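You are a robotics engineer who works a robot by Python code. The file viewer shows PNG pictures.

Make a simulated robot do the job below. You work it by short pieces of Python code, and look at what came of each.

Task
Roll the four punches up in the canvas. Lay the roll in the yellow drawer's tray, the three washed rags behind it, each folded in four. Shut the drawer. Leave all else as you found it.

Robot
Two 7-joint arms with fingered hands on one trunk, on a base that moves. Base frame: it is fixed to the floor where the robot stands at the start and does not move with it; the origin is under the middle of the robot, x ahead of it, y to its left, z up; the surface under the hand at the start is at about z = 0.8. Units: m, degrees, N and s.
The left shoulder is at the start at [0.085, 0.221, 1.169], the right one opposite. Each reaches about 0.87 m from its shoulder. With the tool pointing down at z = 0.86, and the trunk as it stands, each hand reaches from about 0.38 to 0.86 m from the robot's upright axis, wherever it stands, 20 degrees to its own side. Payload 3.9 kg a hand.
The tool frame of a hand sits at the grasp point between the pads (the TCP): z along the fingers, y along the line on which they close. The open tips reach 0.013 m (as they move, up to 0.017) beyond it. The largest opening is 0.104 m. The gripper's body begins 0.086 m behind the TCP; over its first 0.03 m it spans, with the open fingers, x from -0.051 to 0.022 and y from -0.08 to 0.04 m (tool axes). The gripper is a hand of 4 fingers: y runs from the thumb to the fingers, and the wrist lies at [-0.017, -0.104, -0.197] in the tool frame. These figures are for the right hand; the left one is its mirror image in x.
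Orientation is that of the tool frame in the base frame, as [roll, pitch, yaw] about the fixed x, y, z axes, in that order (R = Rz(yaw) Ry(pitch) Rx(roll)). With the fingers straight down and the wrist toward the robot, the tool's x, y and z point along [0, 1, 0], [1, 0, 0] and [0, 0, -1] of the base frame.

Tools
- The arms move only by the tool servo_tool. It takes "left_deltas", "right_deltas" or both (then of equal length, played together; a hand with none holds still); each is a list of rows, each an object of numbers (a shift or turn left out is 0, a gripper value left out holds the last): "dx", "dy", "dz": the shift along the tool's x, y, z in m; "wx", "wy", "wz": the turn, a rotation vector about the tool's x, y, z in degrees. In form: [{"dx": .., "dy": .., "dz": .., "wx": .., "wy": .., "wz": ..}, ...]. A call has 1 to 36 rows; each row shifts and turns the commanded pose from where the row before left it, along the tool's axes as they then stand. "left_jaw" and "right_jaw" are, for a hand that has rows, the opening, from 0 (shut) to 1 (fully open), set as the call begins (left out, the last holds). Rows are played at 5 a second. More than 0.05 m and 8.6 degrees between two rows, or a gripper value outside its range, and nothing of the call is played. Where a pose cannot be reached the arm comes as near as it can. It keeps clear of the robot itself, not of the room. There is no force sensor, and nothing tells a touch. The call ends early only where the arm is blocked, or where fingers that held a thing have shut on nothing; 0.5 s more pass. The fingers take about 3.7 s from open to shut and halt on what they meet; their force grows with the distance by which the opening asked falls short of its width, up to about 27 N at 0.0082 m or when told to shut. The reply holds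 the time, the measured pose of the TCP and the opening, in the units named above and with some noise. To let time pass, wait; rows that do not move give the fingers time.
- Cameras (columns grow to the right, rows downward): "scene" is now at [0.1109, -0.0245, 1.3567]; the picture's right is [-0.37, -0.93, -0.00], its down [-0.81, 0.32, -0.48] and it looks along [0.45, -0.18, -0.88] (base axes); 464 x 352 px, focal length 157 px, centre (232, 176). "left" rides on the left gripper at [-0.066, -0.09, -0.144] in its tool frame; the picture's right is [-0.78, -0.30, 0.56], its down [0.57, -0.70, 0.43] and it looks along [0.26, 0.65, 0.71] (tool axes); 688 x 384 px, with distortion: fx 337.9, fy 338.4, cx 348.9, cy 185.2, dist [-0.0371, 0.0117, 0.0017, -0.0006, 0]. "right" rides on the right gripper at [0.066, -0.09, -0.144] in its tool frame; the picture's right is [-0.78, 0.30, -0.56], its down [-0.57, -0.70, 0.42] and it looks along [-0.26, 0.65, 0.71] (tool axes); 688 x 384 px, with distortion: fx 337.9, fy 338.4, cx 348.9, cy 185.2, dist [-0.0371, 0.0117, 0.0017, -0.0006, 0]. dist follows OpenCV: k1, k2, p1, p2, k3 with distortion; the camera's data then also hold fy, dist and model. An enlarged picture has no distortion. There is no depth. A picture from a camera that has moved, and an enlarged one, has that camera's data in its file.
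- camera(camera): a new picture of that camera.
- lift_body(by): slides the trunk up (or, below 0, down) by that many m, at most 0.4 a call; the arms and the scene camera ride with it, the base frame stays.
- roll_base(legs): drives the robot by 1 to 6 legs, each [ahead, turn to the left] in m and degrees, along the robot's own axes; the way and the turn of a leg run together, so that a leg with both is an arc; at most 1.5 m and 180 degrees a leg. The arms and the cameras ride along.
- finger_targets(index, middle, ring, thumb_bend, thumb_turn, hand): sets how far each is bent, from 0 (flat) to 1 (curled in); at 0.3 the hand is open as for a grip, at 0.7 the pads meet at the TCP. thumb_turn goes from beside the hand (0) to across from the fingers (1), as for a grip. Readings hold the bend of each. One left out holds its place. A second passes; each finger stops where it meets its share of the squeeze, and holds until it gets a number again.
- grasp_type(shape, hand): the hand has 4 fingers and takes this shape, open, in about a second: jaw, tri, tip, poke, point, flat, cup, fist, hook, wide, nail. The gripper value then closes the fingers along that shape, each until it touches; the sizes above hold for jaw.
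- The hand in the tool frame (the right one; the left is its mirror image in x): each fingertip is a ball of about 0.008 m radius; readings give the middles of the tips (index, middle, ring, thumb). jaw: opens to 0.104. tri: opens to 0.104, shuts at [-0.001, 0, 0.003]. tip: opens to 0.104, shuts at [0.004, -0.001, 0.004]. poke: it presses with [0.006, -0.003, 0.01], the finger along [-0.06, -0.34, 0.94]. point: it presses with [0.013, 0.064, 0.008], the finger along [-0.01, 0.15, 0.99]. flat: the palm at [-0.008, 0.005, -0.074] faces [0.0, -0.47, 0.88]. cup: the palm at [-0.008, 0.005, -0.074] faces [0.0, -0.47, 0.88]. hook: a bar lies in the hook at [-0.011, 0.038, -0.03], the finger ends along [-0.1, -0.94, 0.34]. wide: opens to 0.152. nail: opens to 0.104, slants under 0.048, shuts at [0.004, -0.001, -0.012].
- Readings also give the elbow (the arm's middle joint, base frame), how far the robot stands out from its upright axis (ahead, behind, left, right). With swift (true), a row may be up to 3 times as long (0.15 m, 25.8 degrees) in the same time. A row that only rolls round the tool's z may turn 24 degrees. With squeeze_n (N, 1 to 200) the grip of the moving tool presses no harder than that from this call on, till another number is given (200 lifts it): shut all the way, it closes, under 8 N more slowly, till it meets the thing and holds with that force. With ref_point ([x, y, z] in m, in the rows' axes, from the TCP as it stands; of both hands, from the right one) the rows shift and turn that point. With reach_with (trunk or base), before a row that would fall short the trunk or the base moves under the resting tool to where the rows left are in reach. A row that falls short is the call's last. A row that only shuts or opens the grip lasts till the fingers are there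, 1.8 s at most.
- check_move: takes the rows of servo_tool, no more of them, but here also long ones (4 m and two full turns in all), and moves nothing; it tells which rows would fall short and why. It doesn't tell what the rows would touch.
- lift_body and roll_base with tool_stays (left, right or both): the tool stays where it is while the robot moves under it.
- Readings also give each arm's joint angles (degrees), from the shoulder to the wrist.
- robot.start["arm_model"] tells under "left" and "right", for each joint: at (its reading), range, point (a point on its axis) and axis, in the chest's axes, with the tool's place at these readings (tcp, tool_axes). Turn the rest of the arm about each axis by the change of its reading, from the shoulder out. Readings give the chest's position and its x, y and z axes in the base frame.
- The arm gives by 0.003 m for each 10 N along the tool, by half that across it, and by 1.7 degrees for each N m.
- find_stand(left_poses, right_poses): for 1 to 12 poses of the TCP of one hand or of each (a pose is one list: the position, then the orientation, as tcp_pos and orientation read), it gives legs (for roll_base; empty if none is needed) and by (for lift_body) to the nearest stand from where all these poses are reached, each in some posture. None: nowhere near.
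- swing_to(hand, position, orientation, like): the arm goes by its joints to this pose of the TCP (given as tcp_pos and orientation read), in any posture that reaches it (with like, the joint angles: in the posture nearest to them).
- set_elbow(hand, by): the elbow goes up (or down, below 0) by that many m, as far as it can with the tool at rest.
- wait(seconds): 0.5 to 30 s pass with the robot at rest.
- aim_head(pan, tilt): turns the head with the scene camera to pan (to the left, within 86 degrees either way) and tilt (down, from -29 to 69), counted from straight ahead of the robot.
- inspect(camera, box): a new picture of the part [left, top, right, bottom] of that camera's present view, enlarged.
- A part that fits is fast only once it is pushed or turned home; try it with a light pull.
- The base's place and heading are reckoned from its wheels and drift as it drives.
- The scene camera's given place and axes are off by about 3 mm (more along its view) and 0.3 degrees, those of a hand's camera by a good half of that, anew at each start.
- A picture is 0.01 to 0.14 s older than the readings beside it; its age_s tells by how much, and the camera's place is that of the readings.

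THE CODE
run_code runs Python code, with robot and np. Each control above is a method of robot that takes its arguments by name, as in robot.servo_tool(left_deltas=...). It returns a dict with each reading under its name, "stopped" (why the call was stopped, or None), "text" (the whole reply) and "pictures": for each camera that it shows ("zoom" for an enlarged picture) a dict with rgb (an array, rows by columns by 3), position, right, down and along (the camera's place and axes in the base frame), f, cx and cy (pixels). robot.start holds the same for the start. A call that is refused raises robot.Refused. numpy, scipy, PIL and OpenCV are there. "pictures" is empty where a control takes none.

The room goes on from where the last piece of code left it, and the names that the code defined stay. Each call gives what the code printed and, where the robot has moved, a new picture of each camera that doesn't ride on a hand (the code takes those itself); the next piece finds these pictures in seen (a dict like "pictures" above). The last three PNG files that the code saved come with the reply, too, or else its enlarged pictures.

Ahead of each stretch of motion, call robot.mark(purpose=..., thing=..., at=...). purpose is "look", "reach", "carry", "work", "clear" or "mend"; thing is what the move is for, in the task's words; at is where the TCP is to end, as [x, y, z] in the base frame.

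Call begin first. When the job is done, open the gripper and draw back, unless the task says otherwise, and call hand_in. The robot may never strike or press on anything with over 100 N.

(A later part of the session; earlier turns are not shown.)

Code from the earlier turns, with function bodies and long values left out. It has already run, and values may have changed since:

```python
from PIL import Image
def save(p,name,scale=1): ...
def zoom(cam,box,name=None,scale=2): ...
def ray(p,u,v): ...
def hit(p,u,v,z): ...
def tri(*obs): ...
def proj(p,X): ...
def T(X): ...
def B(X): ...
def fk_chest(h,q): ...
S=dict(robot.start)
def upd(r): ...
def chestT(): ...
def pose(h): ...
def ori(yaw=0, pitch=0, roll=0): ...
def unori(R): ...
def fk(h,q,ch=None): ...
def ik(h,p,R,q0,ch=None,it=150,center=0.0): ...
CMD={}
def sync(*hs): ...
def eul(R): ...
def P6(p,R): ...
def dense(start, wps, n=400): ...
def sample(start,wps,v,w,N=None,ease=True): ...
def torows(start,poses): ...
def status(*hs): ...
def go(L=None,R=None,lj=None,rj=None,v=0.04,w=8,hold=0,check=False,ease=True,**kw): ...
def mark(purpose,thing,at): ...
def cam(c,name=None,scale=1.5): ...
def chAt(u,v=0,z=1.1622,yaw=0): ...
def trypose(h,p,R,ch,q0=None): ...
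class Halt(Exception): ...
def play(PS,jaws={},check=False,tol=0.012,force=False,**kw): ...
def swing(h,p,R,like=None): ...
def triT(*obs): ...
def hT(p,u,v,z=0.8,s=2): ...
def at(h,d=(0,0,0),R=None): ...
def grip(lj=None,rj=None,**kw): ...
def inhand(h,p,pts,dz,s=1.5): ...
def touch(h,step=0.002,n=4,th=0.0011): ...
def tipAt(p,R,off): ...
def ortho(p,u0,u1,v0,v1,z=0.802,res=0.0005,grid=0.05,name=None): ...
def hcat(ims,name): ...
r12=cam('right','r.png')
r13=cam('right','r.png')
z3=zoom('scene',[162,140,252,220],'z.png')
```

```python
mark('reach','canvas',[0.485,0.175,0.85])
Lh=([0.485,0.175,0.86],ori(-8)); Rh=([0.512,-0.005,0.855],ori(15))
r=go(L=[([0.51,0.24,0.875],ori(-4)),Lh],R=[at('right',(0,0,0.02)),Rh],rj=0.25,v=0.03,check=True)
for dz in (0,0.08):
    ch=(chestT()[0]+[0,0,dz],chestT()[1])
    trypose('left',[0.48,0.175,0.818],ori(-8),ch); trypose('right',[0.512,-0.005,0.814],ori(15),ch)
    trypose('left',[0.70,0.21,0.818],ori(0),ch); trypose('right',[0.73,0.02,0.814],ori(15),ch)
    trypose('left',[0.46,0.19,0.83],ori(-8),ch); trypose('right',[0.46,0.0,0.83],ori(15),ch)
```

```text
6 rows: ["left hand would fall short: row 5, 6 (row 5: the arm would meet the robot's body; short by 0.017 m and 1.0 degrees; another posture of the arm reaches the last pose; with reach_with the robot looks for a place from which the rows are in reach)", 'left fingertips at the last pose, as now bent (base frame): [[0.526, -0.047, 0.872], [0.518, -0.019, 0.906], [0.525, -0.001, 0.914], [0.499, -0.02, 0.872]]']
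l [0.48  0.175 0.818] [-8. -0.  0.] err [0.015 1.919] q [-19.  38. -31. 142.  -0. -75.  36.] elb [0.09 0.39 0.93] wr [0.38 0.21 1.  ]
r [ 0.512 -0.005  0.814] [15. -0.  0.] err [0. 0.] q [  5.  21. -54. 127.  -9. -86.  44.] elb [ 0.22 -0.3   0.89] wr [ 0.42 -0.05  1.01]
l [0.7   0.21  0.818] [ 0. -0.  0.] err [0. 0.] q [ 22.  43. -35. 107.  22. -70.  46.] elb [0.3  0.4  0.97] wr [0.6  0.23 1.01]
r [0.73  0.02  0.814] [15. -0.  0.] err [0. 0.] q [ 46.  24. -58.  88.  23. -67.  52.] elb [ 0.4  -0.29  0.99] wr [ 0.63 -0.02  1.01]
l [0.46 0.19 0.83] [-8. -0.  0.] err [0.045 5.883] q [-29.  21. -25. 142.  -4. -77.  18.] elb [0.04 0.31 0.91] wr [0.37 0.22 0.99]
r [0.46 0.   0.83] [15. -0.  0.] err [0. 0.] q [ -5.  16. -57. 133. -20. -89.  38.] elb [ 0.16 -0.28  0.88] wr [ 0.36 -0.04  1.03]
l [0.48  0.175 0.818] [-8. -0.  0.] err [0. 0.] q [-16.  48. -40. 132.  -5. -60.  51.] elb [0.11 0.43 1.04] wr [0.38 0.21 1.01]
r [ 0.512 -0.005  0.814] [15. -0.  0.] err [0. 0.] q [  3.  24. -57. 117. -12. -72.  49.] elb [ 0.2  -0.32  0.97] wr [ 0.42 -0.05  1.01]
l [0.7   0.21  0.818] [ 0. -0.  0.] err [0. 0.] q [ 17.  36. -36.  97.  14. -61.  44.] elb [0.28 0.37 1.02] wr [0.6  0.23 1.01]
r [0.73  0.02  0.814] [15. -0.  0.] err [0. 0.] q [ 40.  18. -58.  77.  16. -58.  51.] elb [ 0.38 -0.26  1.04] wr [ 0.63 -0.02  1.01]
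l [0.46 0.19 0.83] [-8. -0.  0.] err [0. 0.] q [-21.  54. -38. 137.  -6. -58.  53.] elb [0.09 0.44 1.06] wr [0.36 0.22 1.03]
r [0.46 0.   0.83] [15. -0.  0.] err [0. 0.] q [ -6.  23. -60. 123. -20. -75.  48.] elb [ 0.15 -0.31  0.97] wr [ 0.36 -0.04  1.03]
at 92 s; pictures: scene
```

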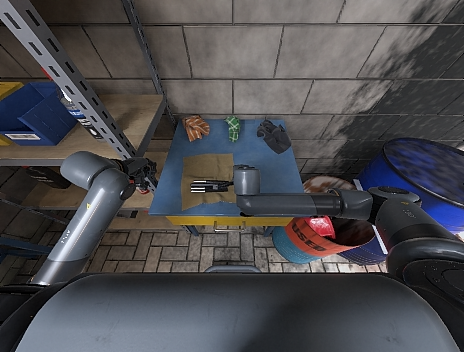

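```python
r=upd(robot.lift_body(by=0.12,tool_stays='left')); print(r['stopped']); sync(); status()
r=go(L=[([0.50,0.22,0.875],ori(-4)),Lh],R=[Rh],rj=0.25,v=0.035)
r=upd(robot.grasp_type(shape='jaw',hand='left'))
r=go(L=at('left',(0,0,-0.025)),R=at('right',(0,0,-0.025)),lj=0.25,v=0.003); status()
l=cam('left','l.png'); r14=cam('right','r.png'); z3=zoom('scene',[162,140,272,230],'z.png')
hcat([ortho(p,0.42,0.66,-0.08,0.27,res=0.0007,z=zz_) for p,zz_ in ((l,0.805),(r14,0.802),(z3,0.802))],'o.png')
```

```text
None
L p [0.5302 0.3007 0.8986] ypr [0.2 0.1 0. ] err mm [0. 0. 0.] w 0.0219 bend [0.72, 0.93, 0.95, 0.5, 1.0] q [-21.5, 35.2, -10.2, 130.8, 14.1, -65.1, 25.6] elb [0.09 0.38 1.05]
R p [ 0.5691 -0.0179  0.9344] ypr [-0.1  1.3  0.4] err mm [0. 0. 0.] w 0.0732 bend [0.42, 0.42, 0.42, 0.42, 0.99] q [43.5, 43.5, -77.0, 123.8, 12.1, -85.4, 91.1] elb [ 0.38 -0.37  1.13]
L p [0.4853 0.175  0.8361] ypr [-7.7  0.2 -0.1] err mm [ 0.3 -0.   1.1] w 0.0257 bend [0.6, 0.6, 0.6, 0.6, 1.0] q [-24.6, 27.1, -31.0, 126.9, -7.3, -58.3, 29.7] elb [0.06 0.34 1.03]
R p [ 0.5109 -0.0051  0.8301] ypr [15.  -0.3  0.1] err mm [-1.1 -0.1  0.1] w 0.0267 bend [0.6, 0.6, 0.6, 0.6, 1.0] q [36.9, 43.0, -88.6, 116.6, -0.7, -68.3, 87.6] elb [ 0.35 -0.38  1.11]
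at 99 s; pictures: scene, r.png, z.png, o.png
```

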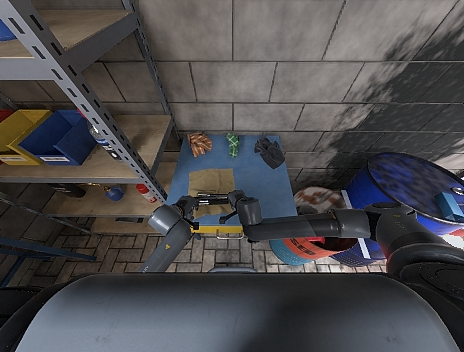

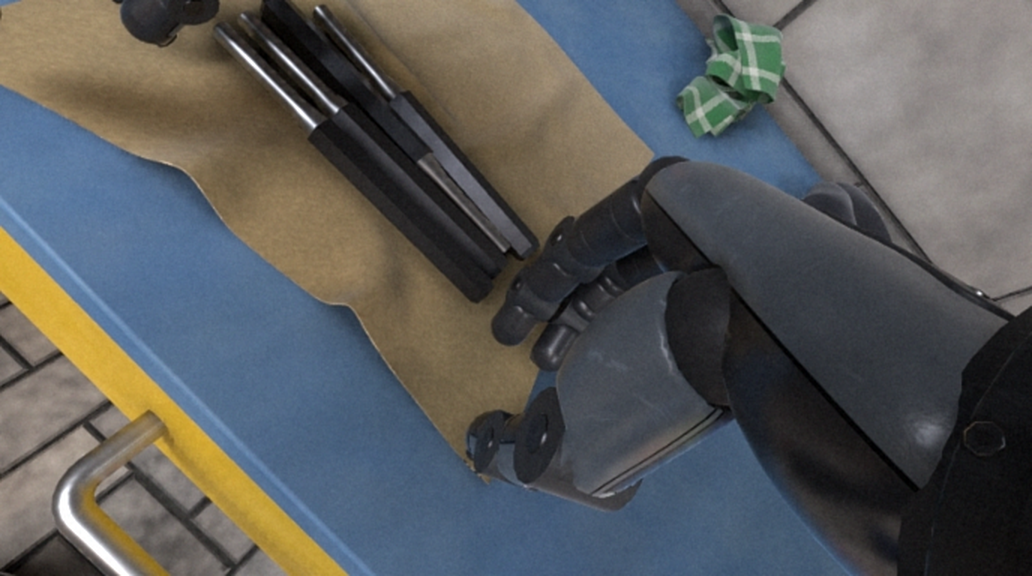

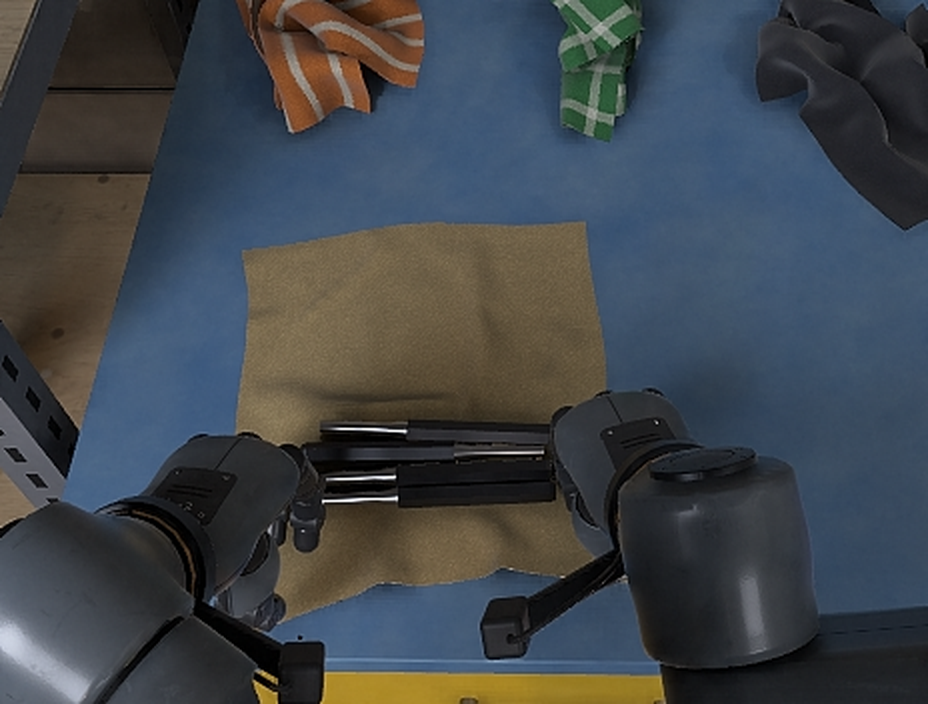

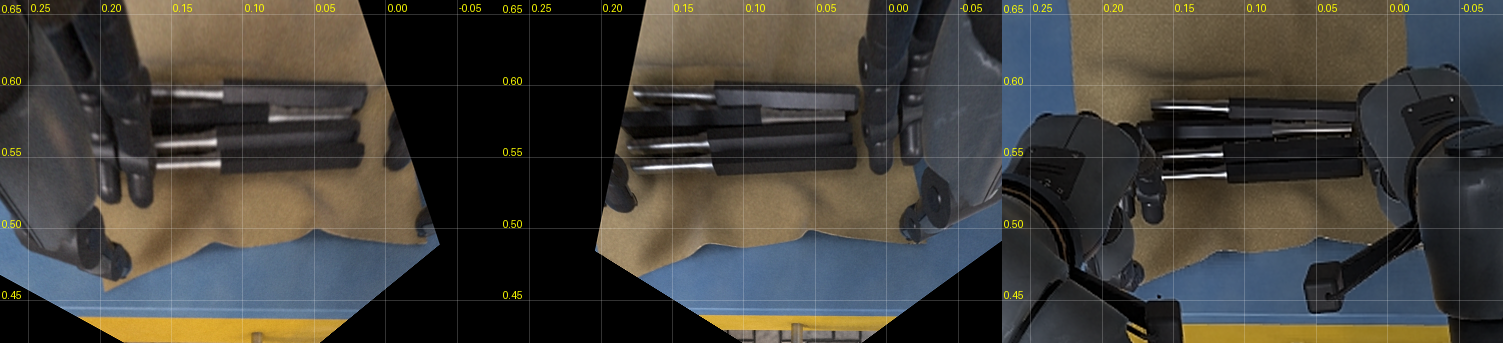

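```python
def touch2(hs,step=0.0012,n=5,th=0.0013):
    for i in range(n):
        todo=[h for h in hs if pose(h)[0][2]-CMD[h][0][2]<th]
        if not todo: break
        play({h:[at(h,(0,0,-step))] for h in todo})
    for h in hs: print(h,'touch z %.4f cmd %.4f'%(pose(h)[0][2],CMD[h][0][2]))
def ydir(h):
    y=CMD[h][1][:,1].copy(); y[2]=0; return y/np.linalg.norm(y)
def pinch(hs,adv=0.012,n=5,hold=3,sq=15):
    PS={h:[at(h,ydir(h)*(adv[h] if isinstance(adv,dict) else adv)*min(1,(i+1)/n)) for i in range(n+hold)] for h in hs}
    return play(PS,{h:0 for h in hs},squeeze_n=sq)
sync()
r=go(L=([0.491,0.179,0.817],ori(-8,2)),R=([0.515,-0.009,0.8125],ori(10,2)),v=0.008)
touch2(['left','right']); status()
r=pinch(['left','right']); status(); print(S['left_fingertips'],S['right_fingertips'])
zl=zoom('left',[240,150,480,340],'zl.png',1.5); zr=zoom('right',[210,150,450,340],'zr.png',1.5); z3=zoom('scene',[172,160,262,230],'z.png')
```

```text
left touch z 0.8176 cmd 0.8158
right touch z 0.8145 cmd 0.8125
L p [0.4908 0.1783 0.8176] ypr [-8.3  1.6  0.1] err mm [-0.2 -0.7  1.8] w 0.0254 bend [0.6, 0.6, 0.6, 0.6, 1.0] q [-24.6, 26.8, -30.8, 123.0, -8.3, -53.3, 29.7] elb [0.06 0.33 1.03]
R p [ 0.515  -0.0082  0.8145] ypr [10.1  2.4  0.1] err mm [0.  0.8 2. ] w 0.0267 bend [0.6, 0.6, 0.6, 0.59, 1.0] q [33.9, 40.9, -88.6, 112.8, -6.6, -69.4, 92.5] elb [ 0.34 -0.37  1.09]
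L p [0.5026 0.1772 0.8176] ypr [-8.3  2.   0.2] err mm [-0.3 -0.2  1.8] w 0.0 bend [0.7, 0.72, 0.72, 0.7, 1.0] q [-22.6, 26.2, -30.7, 121.7, -7.7, -53.6, 29.6] elb [0.07 0.33 1.03]
R p [ 0.527  -0.0058  0.8152] ypr [10.1  2.4  0.1] err mm [0.1 1.2 2.7] w 0.0 bend [0.7, 0.71, 0.72, 0.7, 1.0] q [35.7, 40.3, -88.5, 111.4, -4.8, -68.6, 92.5] elb [ 0.35 -0.37  1.09]
[[-0.007, 0.0038, 0.004], [0.0105, 0.0003, 0.0042], [0.0288, 0.0014, 0.0], [0.0005, -0.0034, 0.0033]] [[0.008, 0.0028, 0.0039], [-0.0107, 0.0026, 0.0032], [-0.0285, 0.0011, -0.0003], [-0.0001, -0.0088, 0.0038]]
at 103 s; pictures: scene, zl.png, zr.png, z.png
```

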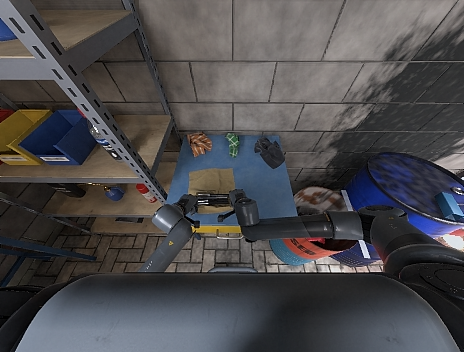

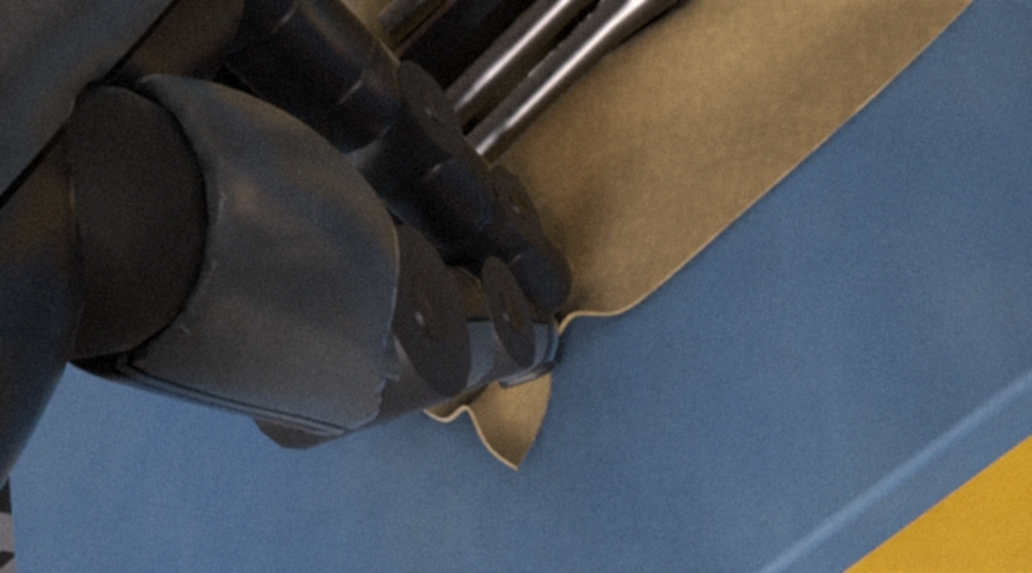

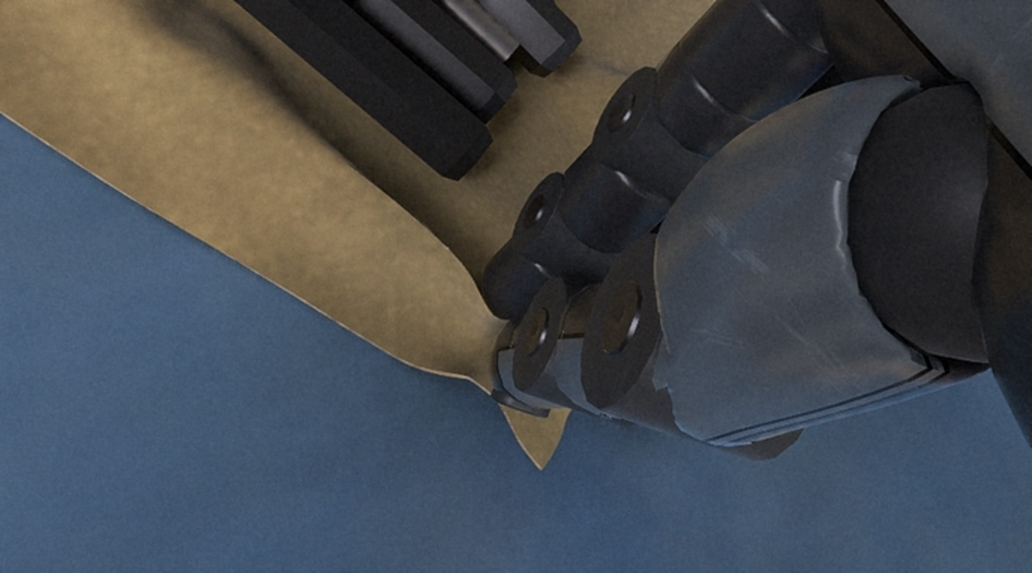

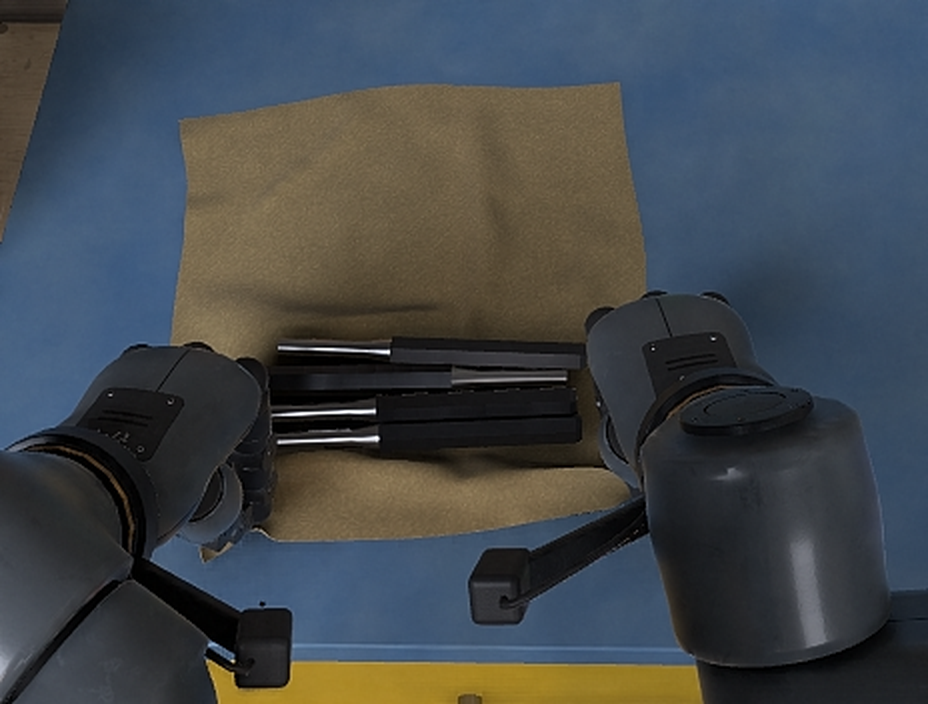

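```python
mark('work','canvas',[0.612,0.205,0.83])
r=go(L=[([0.507,0.181,0.828],ori(-6,2)),([0.530,0.190,0.842],ori(-3,0)),([0.560,0.196,0.842],ori(0,0))],
     R=[([0.531,-0.008,0.824],ori(10,2)),([0.554,-0.008,0.837],ori(10,0)),([0.584,-0.004,0.838],ori(12,0))],v=0.008); status()
l=cam('left','l.png'); r15=cam('right','r.png'); z3=zoom('scene',[172,155,262,225],'z.png')
```

```text
L p [0.5598 0.1955 0.8415] ypr [-0.1 -0.2  0.2] err mm [-0.2 -0.5 -0.5] w 0.0 bend [0.7, 0.71, 0.71, 0.7, 1.0] q [-12.2, 22.3, -26.5, 117.6, -4.6, -64.4, 32.3] elb [0.13 0.32 1.01]
R p [ 0.5844 -0.0042  0.8383] ypr [12.   0.2 -0. ] err mm [ 0.4 -0.2  0.3] w 0.0 bend [0.7, 0.71, 0.72, 0.7, 1.0] q [42.1, 40.1, -84.1, 107.8, 7.4, -64.8, 85.1] elb [ 0.37 -0.36  1.12]
at 107 s; pictures: scene, l.png, r.png, z.png
```

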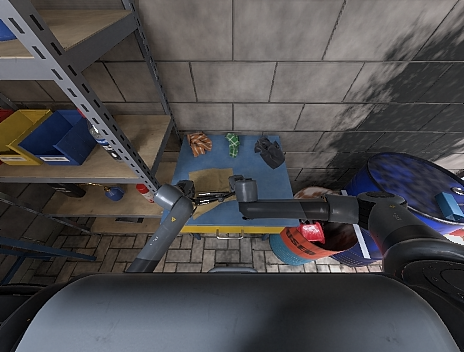

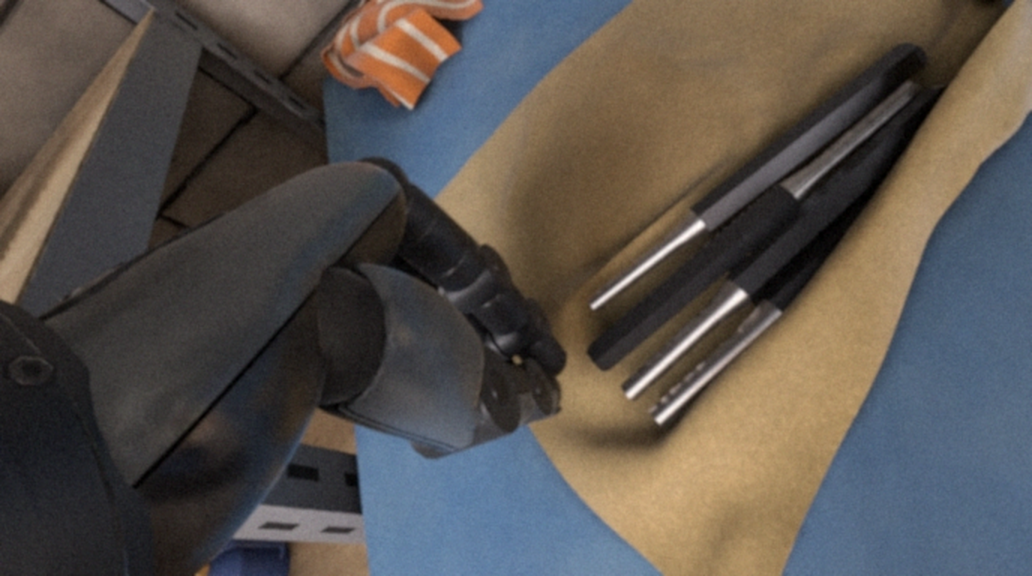

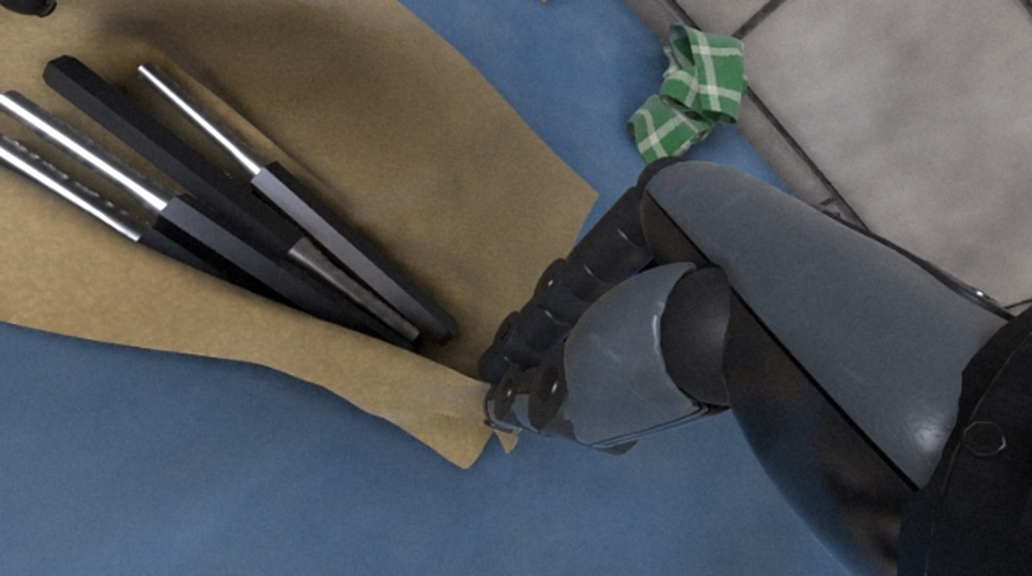

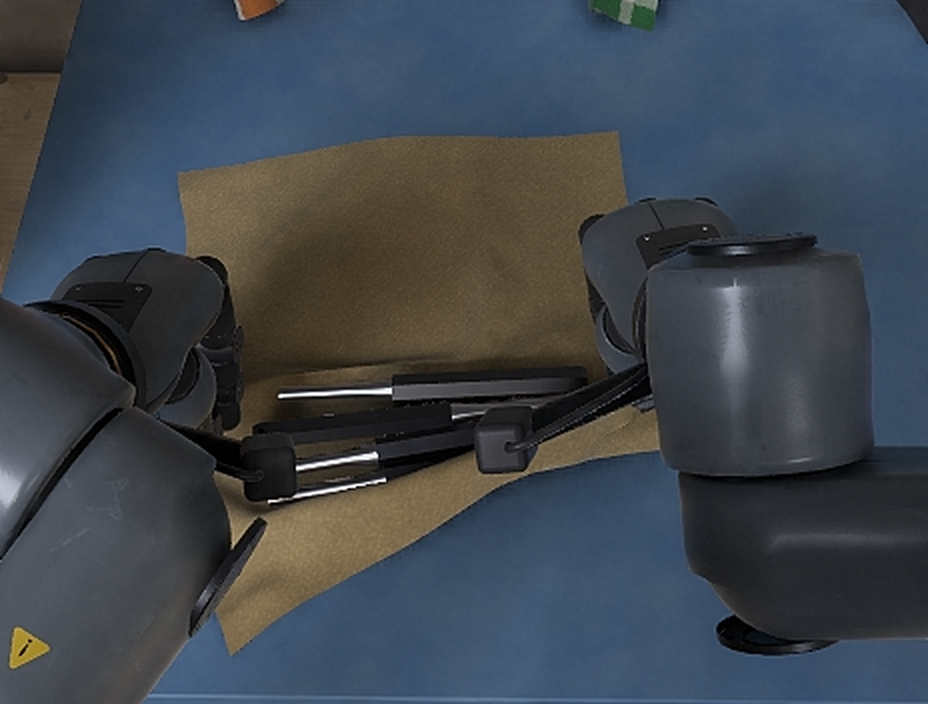

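```python
hcat([ortho(p,0.42,0.68,-0.08,0.27,res=0.0007,z=zz_) for p,zz_ in ((l,0.805),(r15,0.802),(z3,0.802))],'o.png')
print(hT(z3,232,656,0.802),hT(z3,215,615,0.802),hT(z3,330,587,0.802))
```

```text
[0.4584 0.1705 0.802 ] [0.477  0.1808 0.802 ] [0.4904 0.1309 0.802 ]
at 107 s; pictures: o.png
```

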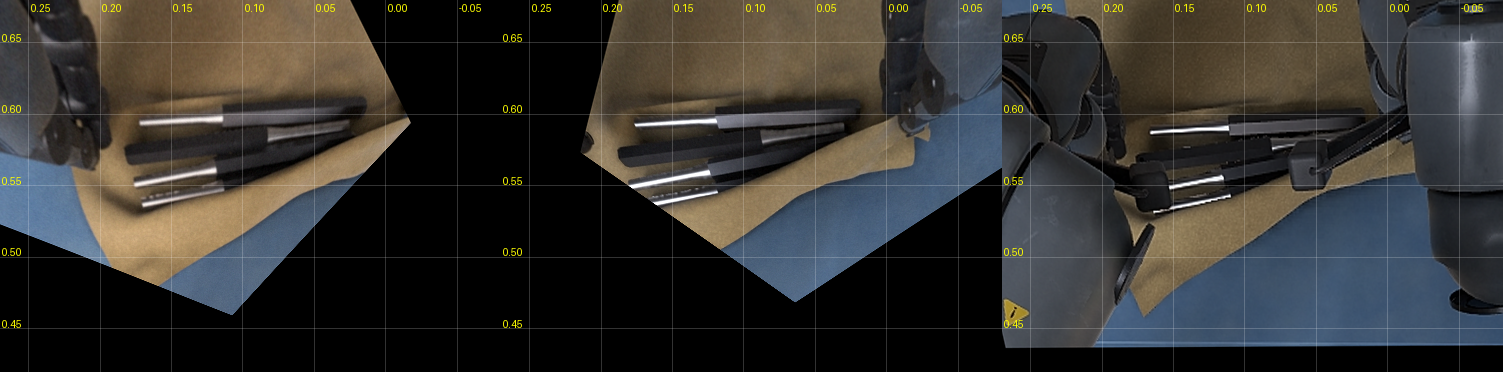

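```python
mark('mend','canvas',[0.494,0.174,0.816])
r=go(L=[([0.51,0.18,0.836],ori(-8,1.2)),([0.494,0.174,0.826],ori(-8,1.2)),([0.494,0.174,0.814],ori(-8,1.2))],lj=0.3,v=0.012); status('left')
zl0=zoom('left',[240,150,480,340],'zl0.png',1.5)
r=pinch(['left'],adv=0.008,n=6,sq=20); status('left'); print(S['left_fingertips'])
zl=zoom('left',[240,150,480,340],'zl.png',1.5)
```

```text
L p [0.4941 0.1735 0.8172] ypr [-8.2  1.2  0. ] err mm [ 0.1 -0.5  3.2] w 0.0305 bend [0.58, 0.58, 0.58, 0.58, 1.0] q [-23.8, 25.5, -31.0, 122.4, -8.2, -54.3, 29.1] elb [0.07 0.33 1.03]
L p [0.5022 0.1716 0.8168] ypr [-8.2  1.2  0. ] err mm [ 0.2 -1.3  2.8] w 0.0 bend [0.71, 0.72, 0.72, 0.7, 1.0] q [-22.3, 25.1, -30.9, 121.5, -7.7, -54.8, 29.0] elb [0.07 0.33 1.03]
[[-0.0063, 0.0012, 0.0042], [0.011, 0.0002, 0.004], [0.0301, -0.0002, 0.0012], [0.0002, -0.005, 0.0022]]
at 112 s; pictures: scene, zl0.png, zl.png
```

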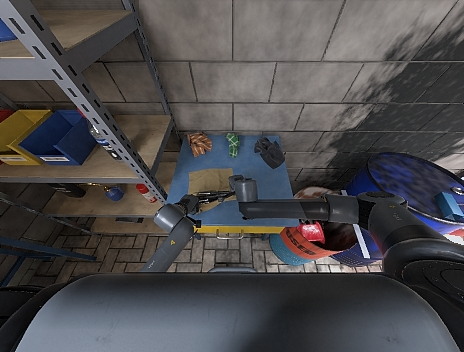

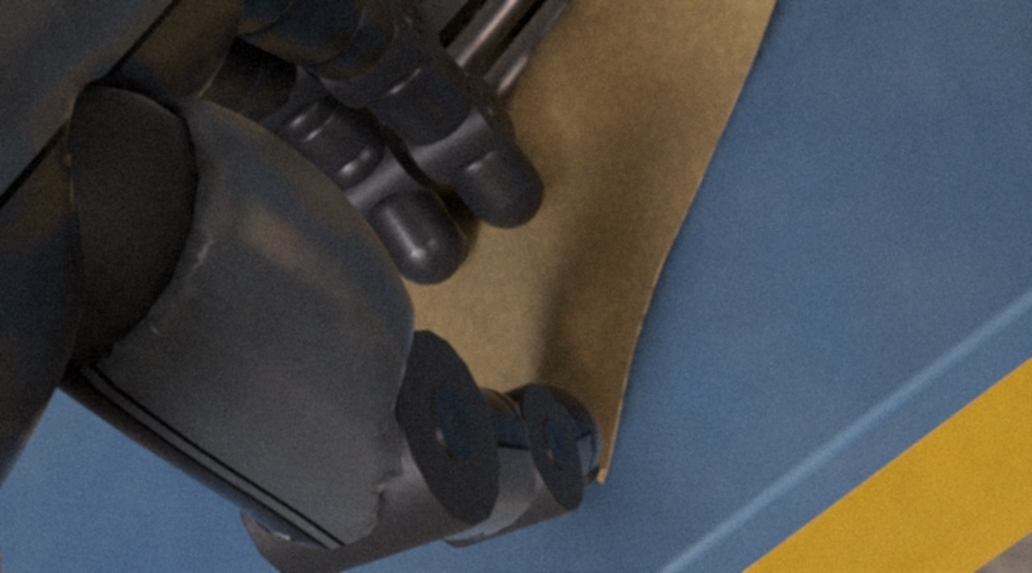

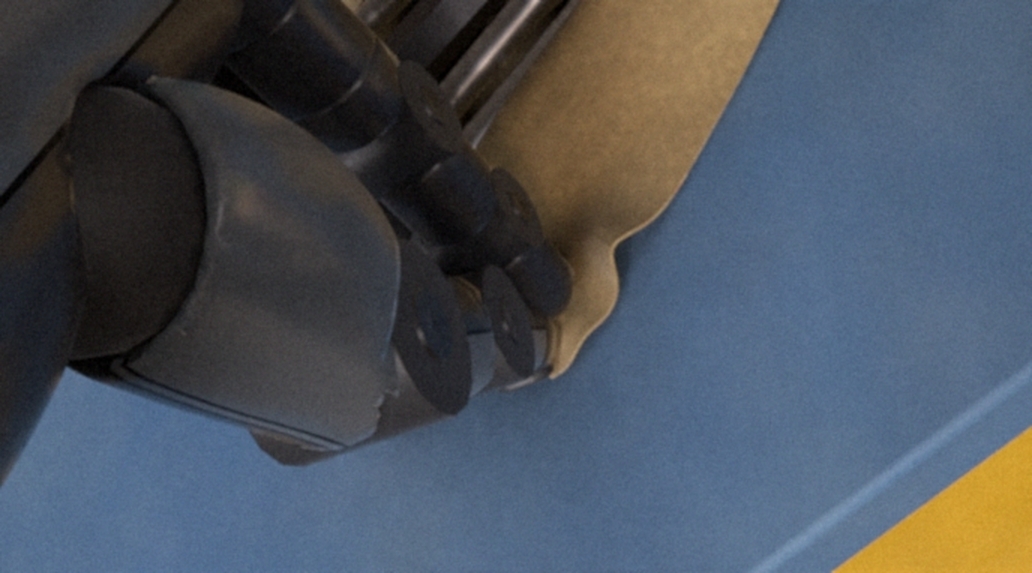

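```python
mark('work','canvas',[0.56,0.196,0.842])
r=go(L=[([0.505,0.176,0.828],ori(-6,1)),([0.530,0.190,0.842],ori(-3,0)),([0.555,0.196,0.842],ori(0,0))],v=0.01); status('left')
l=cam('left','l.png'); r15=cam('right','r.png'); z3=zoom('scene',[172,155,262,225],'z.png')
```

```text
L p [0.555  0.1957 0.8419] ypr [-0.1 -0.2  0.1] err mm [ 0.  -0.3 -0.1] w 0.0 bend [0.7, 0.71, 0.71, 0.7, 1.0] q [-13.2, 22.5, -26.5, 118.4, -4.8, -64.3, 32.4] elb [0.12 0.32 1.01]
at 115 s; pictures: scene, l.png, r.png, z.png
```

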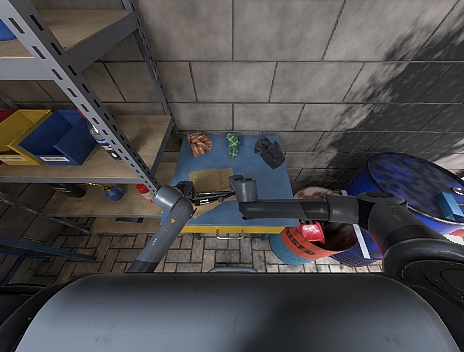

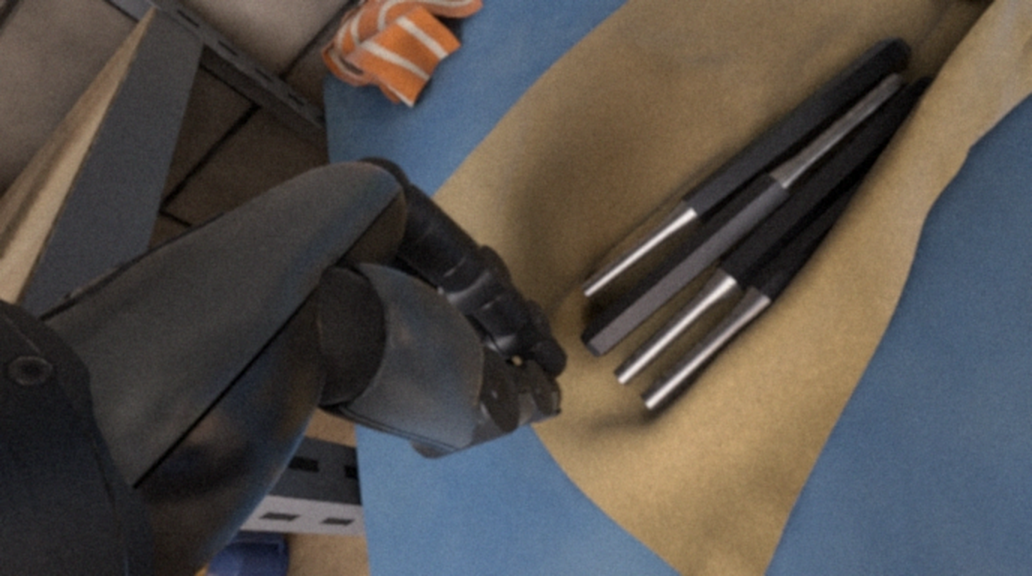

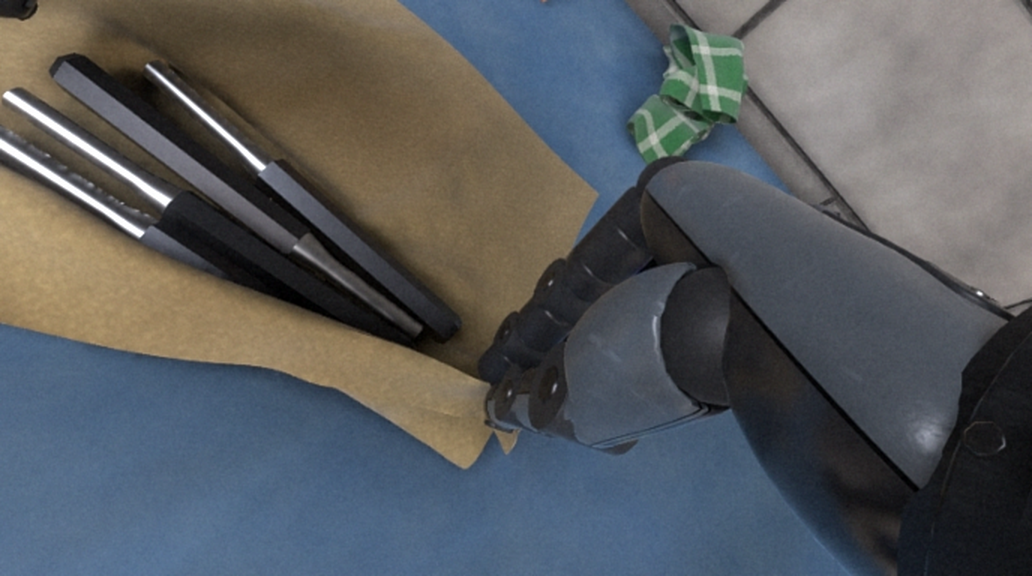

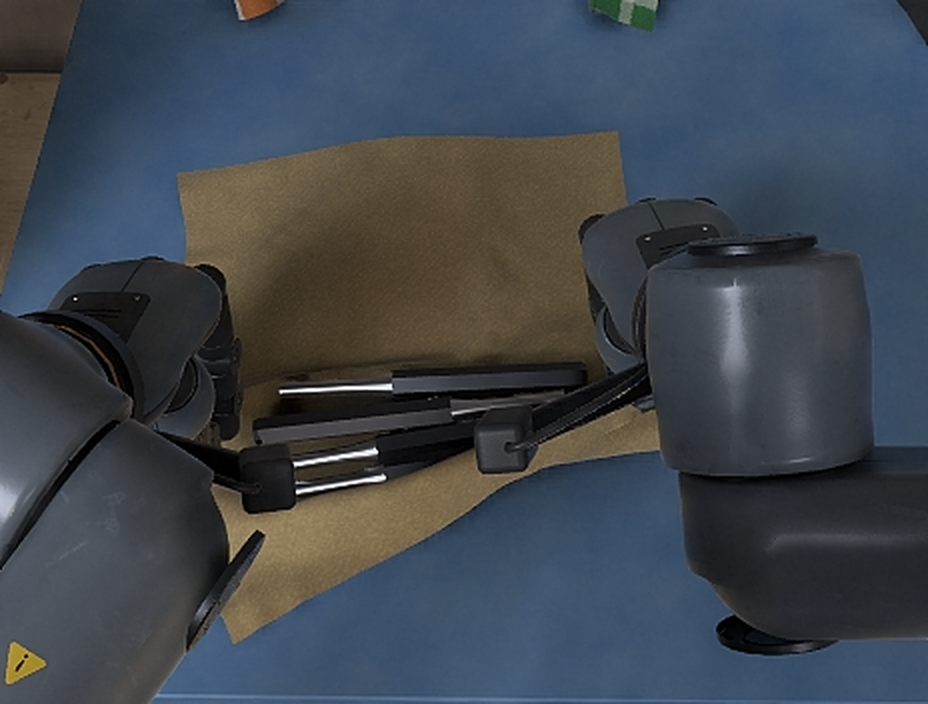

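```python
print(hT(z3,235,642,0.802))
mark('mend','canvas',[0.497,0.173,0.816])
r=go(L=[([0.51,0.18,0.836],ori(-8,-0.5)),([0.497,0.173,0.826],ori(-8,-0.5)),([0.497,0.173,0.8135],ori(-8,-0.5))],lj=0.3,v=0.012); status('left')
zl0=zoom('left',[280,180,440,320],'zl0.png',1.5)
PS={'left':[at('left',ydir('left')*0.007*min(1,(i+1)/3)) for i in range(4)]}
r=play(PS,{'left':0.125},squeeze_n=20); status('left'); print(S['left_fingertips'])
zl=zoom('left',[280,180,440,320],'zl.png',1.5); z3=zoom('scene',[180,190,220,225],'z.png')
```

```text
[0.4647 0.1701 0.802 ]
L p [0.4984 0.1728 0.8171] ypr [-8.3  0.1  0.2] err mm [ 1.4 -0.2  3.6] w 0.0308 bend [0.59, 0.59, 0.58, 0.58, 1.0] q [-22.1, 25.4, -31.1, 121.9, -7.1, -56.3, 28.8] elb [0.07 0.33 1.03]
L p [0.5041 0.171  0.8151] ypr [-8.2 -0.2  0.2] err mm [ 0.2 -1.   1.6] w 0.0116 bend [0.71, 0.7, 0.68, 0.76, 1.0] q [-20.8, 25.0, -31.1, 120.9, -6.5, -56.9, 28.7] elb [0.08 0.33 1.02]
[[-0.0065, 0.0085, 0.0017], [0.0118, 0.0093, 0.0022], [0.0299, 0.0101, -0.0001], [-0.0003, -0.0018, -0.0012]]
at 120 s; pictures: scene, zl0.png, zl.png, z.png
```

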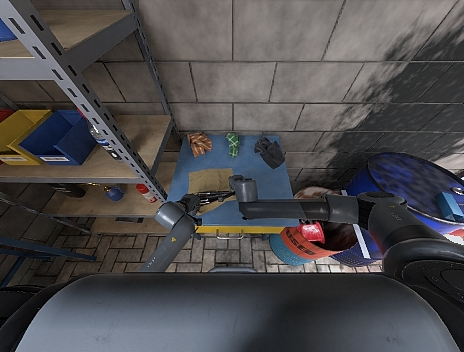

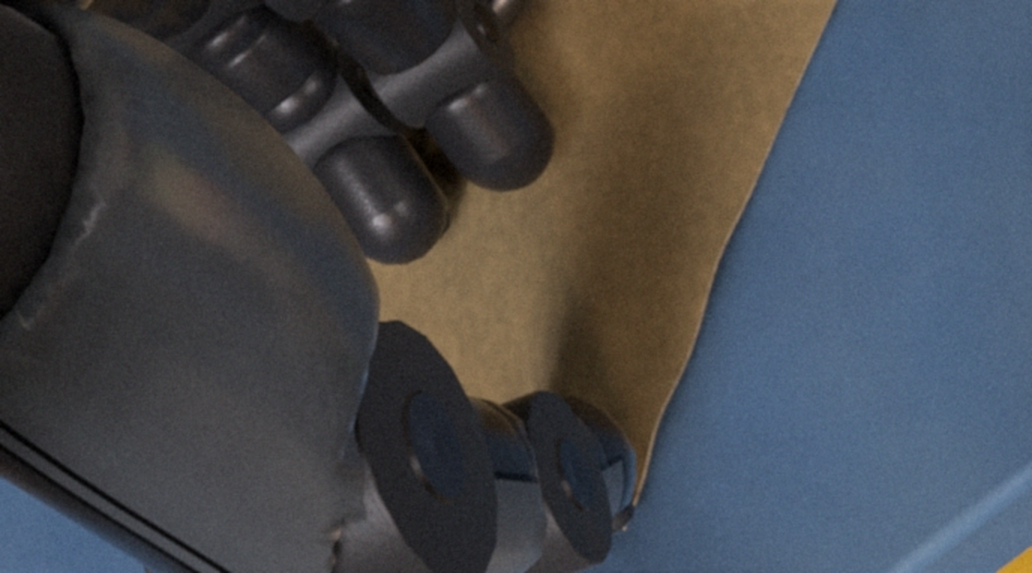

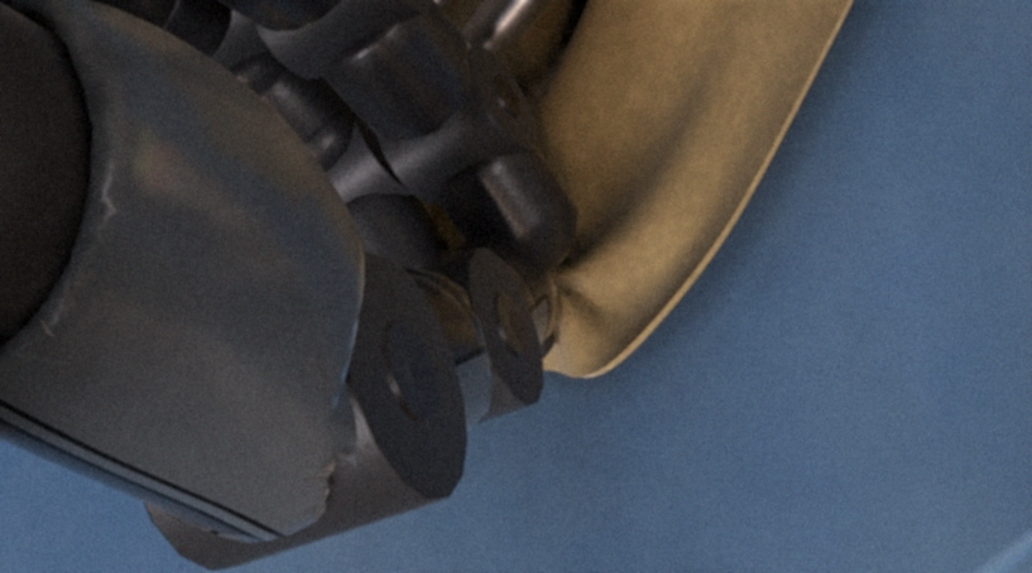

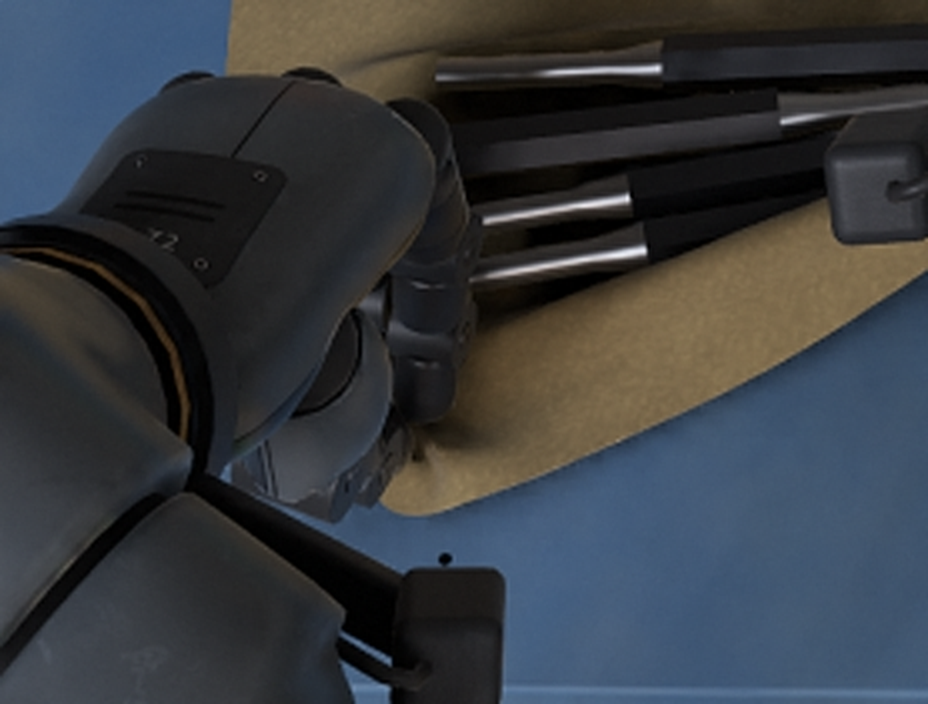

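```python
r=grip(lj=0,squeeze_n=20); status('left'); print(S['left_fingertips'])
mark('work','canvas',[0.56,0.196,0.842])
r=go(L=[([0.508,0.176,0.830],ori(-6,0))],v=0.008); status('left'); print(S['left_fingertips'])
zl=zoom('left',[240,150,480,340],'zl.png',1.5); z3=zoom('scene',[172,155,262,225],'z.png')
```

```text
L p [0.505  0.1713 0.8158] ypr [-8.2 -0.2  0.1] err mm [ 1.1 -0.8  2.3] w 0.0041 bend [0.71, 0.71, 0.71, 0.71, 1.0] q [-20.7, 25.0, -31.1, 120.9, -6.4, -56.9, 28.6] elb [0.08 0.33 1.02]
[[-0.0073, 0.0062, 0.0023], [0.0117, 0.0057, 0.0025], [0.0301, 0.0057, 0.001], [0.0013, -0.0011, -0.0014]]
L p [0.5088 0.1757 0.8293] ypr [-6.3 -0.2 -0.1] err mm [ 0.8 -0.3 -0.7] w 0.0 bend [0.7, 0.7, 0.72, 0.7, 1.0] q [-20.6, 24.5, -30.1, 122.8, -6.5, -59.6, 29.5] elb [0.08 0.33 1.02]
[[-0.0067, 0.007, 0.0054], [0.0107, 0.006, 0.0041], [0.0287, 0.0014, 0.0009], [0.0006, -0.0048, 0.0015]]
at 123 s; pictures: scene, zl.png, z.png
```

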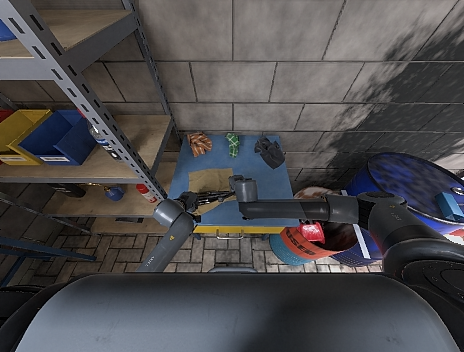

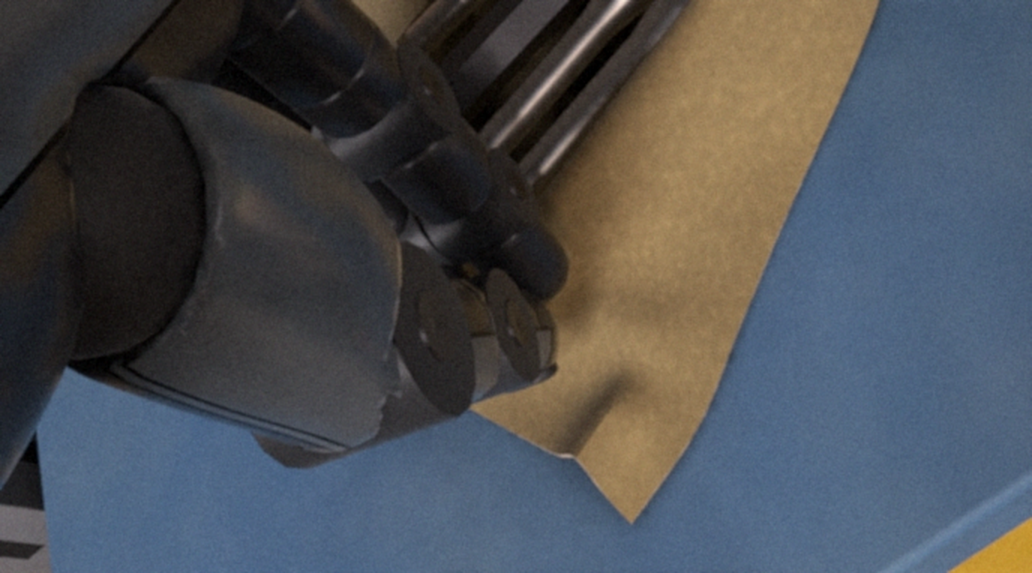

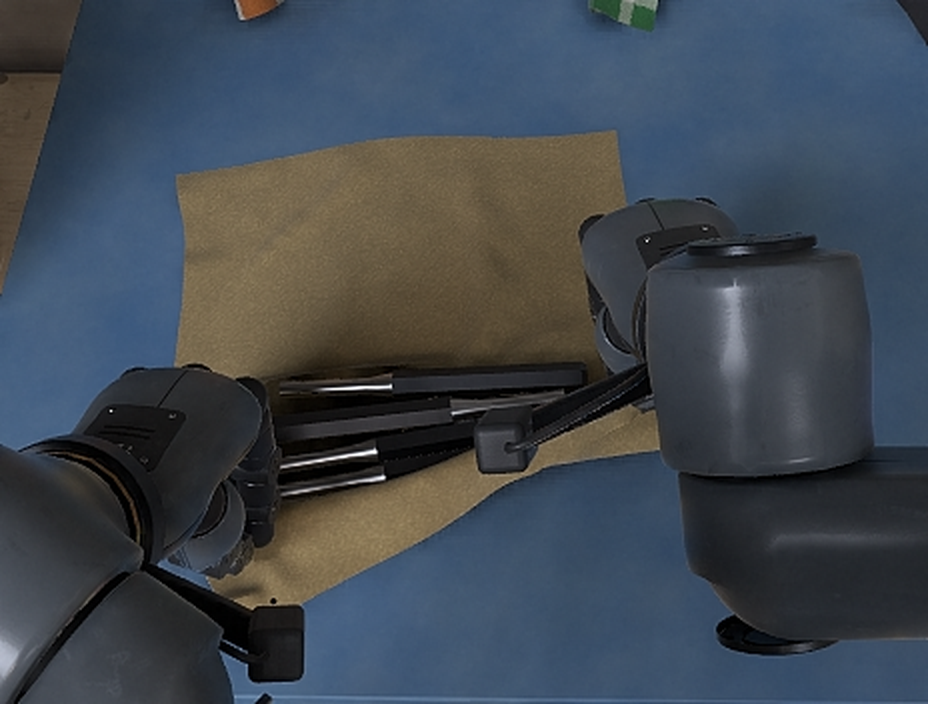

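```python
c=hT(zl,632,523,0.805,1.5); print(c,hT(zl,575,457,0.805,1.5),hT(zl,720,390,0.805,1.5),hT(zl,535,195,0.811,1.5))
mark('mend','canvas',[0.497,0.173,0.816])
yw=-5; Rg=ori(yw,0); yd=Rg[:,1]
tp=c+yd*(0.009+0.025); print(tp)
r=go(L=[([tp[0],tp[1],0.826],Rg)],lj=0.33,v=0.003); 
r=go(L=[([tp[0],tp[1],0.815],Rg)],v=0.006); status('left'); print(S['left_fingertips'])
def shot(h):
    box=[280,180,440,320] if h=='left' else [250,180,410,320]
    a=zoom(h,box); uv=proj(cam('scene'),B(pose(h)[0]))
    b=zoom('scene',[int(uv[0])-16,int(uv[1])-13,int(uv[0])+16,int(uv[1])+13])
    A=Image.fromarray(a['rgb']).crop((120,0,568,384)); Bb=Image.fromarray(b['rgb'])
    O=Image.new('RGB',(464,736)); O.paste(A,(0,0)); O.paste(Bb,(0,384)); return O
ims=[shot('left')]
r=play({'left':[at('left',yd*0.0015*(i+1)) for i in range(2)]},{'left':0.24},squeeze_n=20); status('left'); print(S['left_fingertips']); ims.append(shot('left'))
r=play({'left':[at('left',yd*0.0015*(i+1)) for i in range(2)]},{'left':0.14}); status('left'); print(S['left_fingertips']); ims.append(shot('left'))
hcat(ims,'st.png')
```

```text
[0.4723 0.1803 0.805 ] [0.4878 0.1841 0.805 ] [0.4816 0.1548 0.805 ] [0.5346 0.1636 0.811 ]
[0.5062 0.1774 0.805 ]
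L p [0.5068 0.1772 0.8173] ypr [-5.4 -0.  -0. ] err mm [ 0.6 -0.2  2.3] w 0.0321 bend [0.58, 0.57, 0.57, 0.58, 1.0] q [-21.3, 23.8, -30.2, 120.8, -8.0, -57.3, 30.3] elb [0.08 0.32 1.02]
[[-0.0086, 0.0233, 0.0036], [0.011, 0.0246, 0.0037], [0.0317, 0.0253, -0.0012], [0.0001, -0.0263, 0.0037]]
L p [0.5095 0.1769 0.8151] ypr [-5.5 -0.1 -0.1] err mm [ 0.3 -0.2  0.1] w 0.0227 bend [0.7, 0.65, 0.64, 0.83, 1.0] q [-20.8, 23.7, -30.2, 120.2, -7.7, -57.3, 30.3] elb [0.08 0.32 1.02]
[[-0.0086, 0.0107, 0.0007], [0.0114, 0.0169, 0.0025], [0.0307, 0.017, -0.0001], [-0.0011, -0.0045, -0.002]]
L p [0.5118 0.1767 0.8159] ypr [-5.4 -0.1 -0. ] err mm [-0.4 -0.2  0.9] w 0.0127 bend [0.7, 0.67, 0.69, 0.66, 1.0] q [-20.2, 23.6, -30.1, 119.9, -7.5, -57.6, 30.3] elb [0.08 0.32 1.02]
[[-0.008, 0.0095, 0.0021], [0.0113, 0.0132, 0.0036], [0.0305, 0.0101, 0.0], [-0.0011, -0.0061, 0.0018]]
at 128 s; pictures: scene, st.png
```

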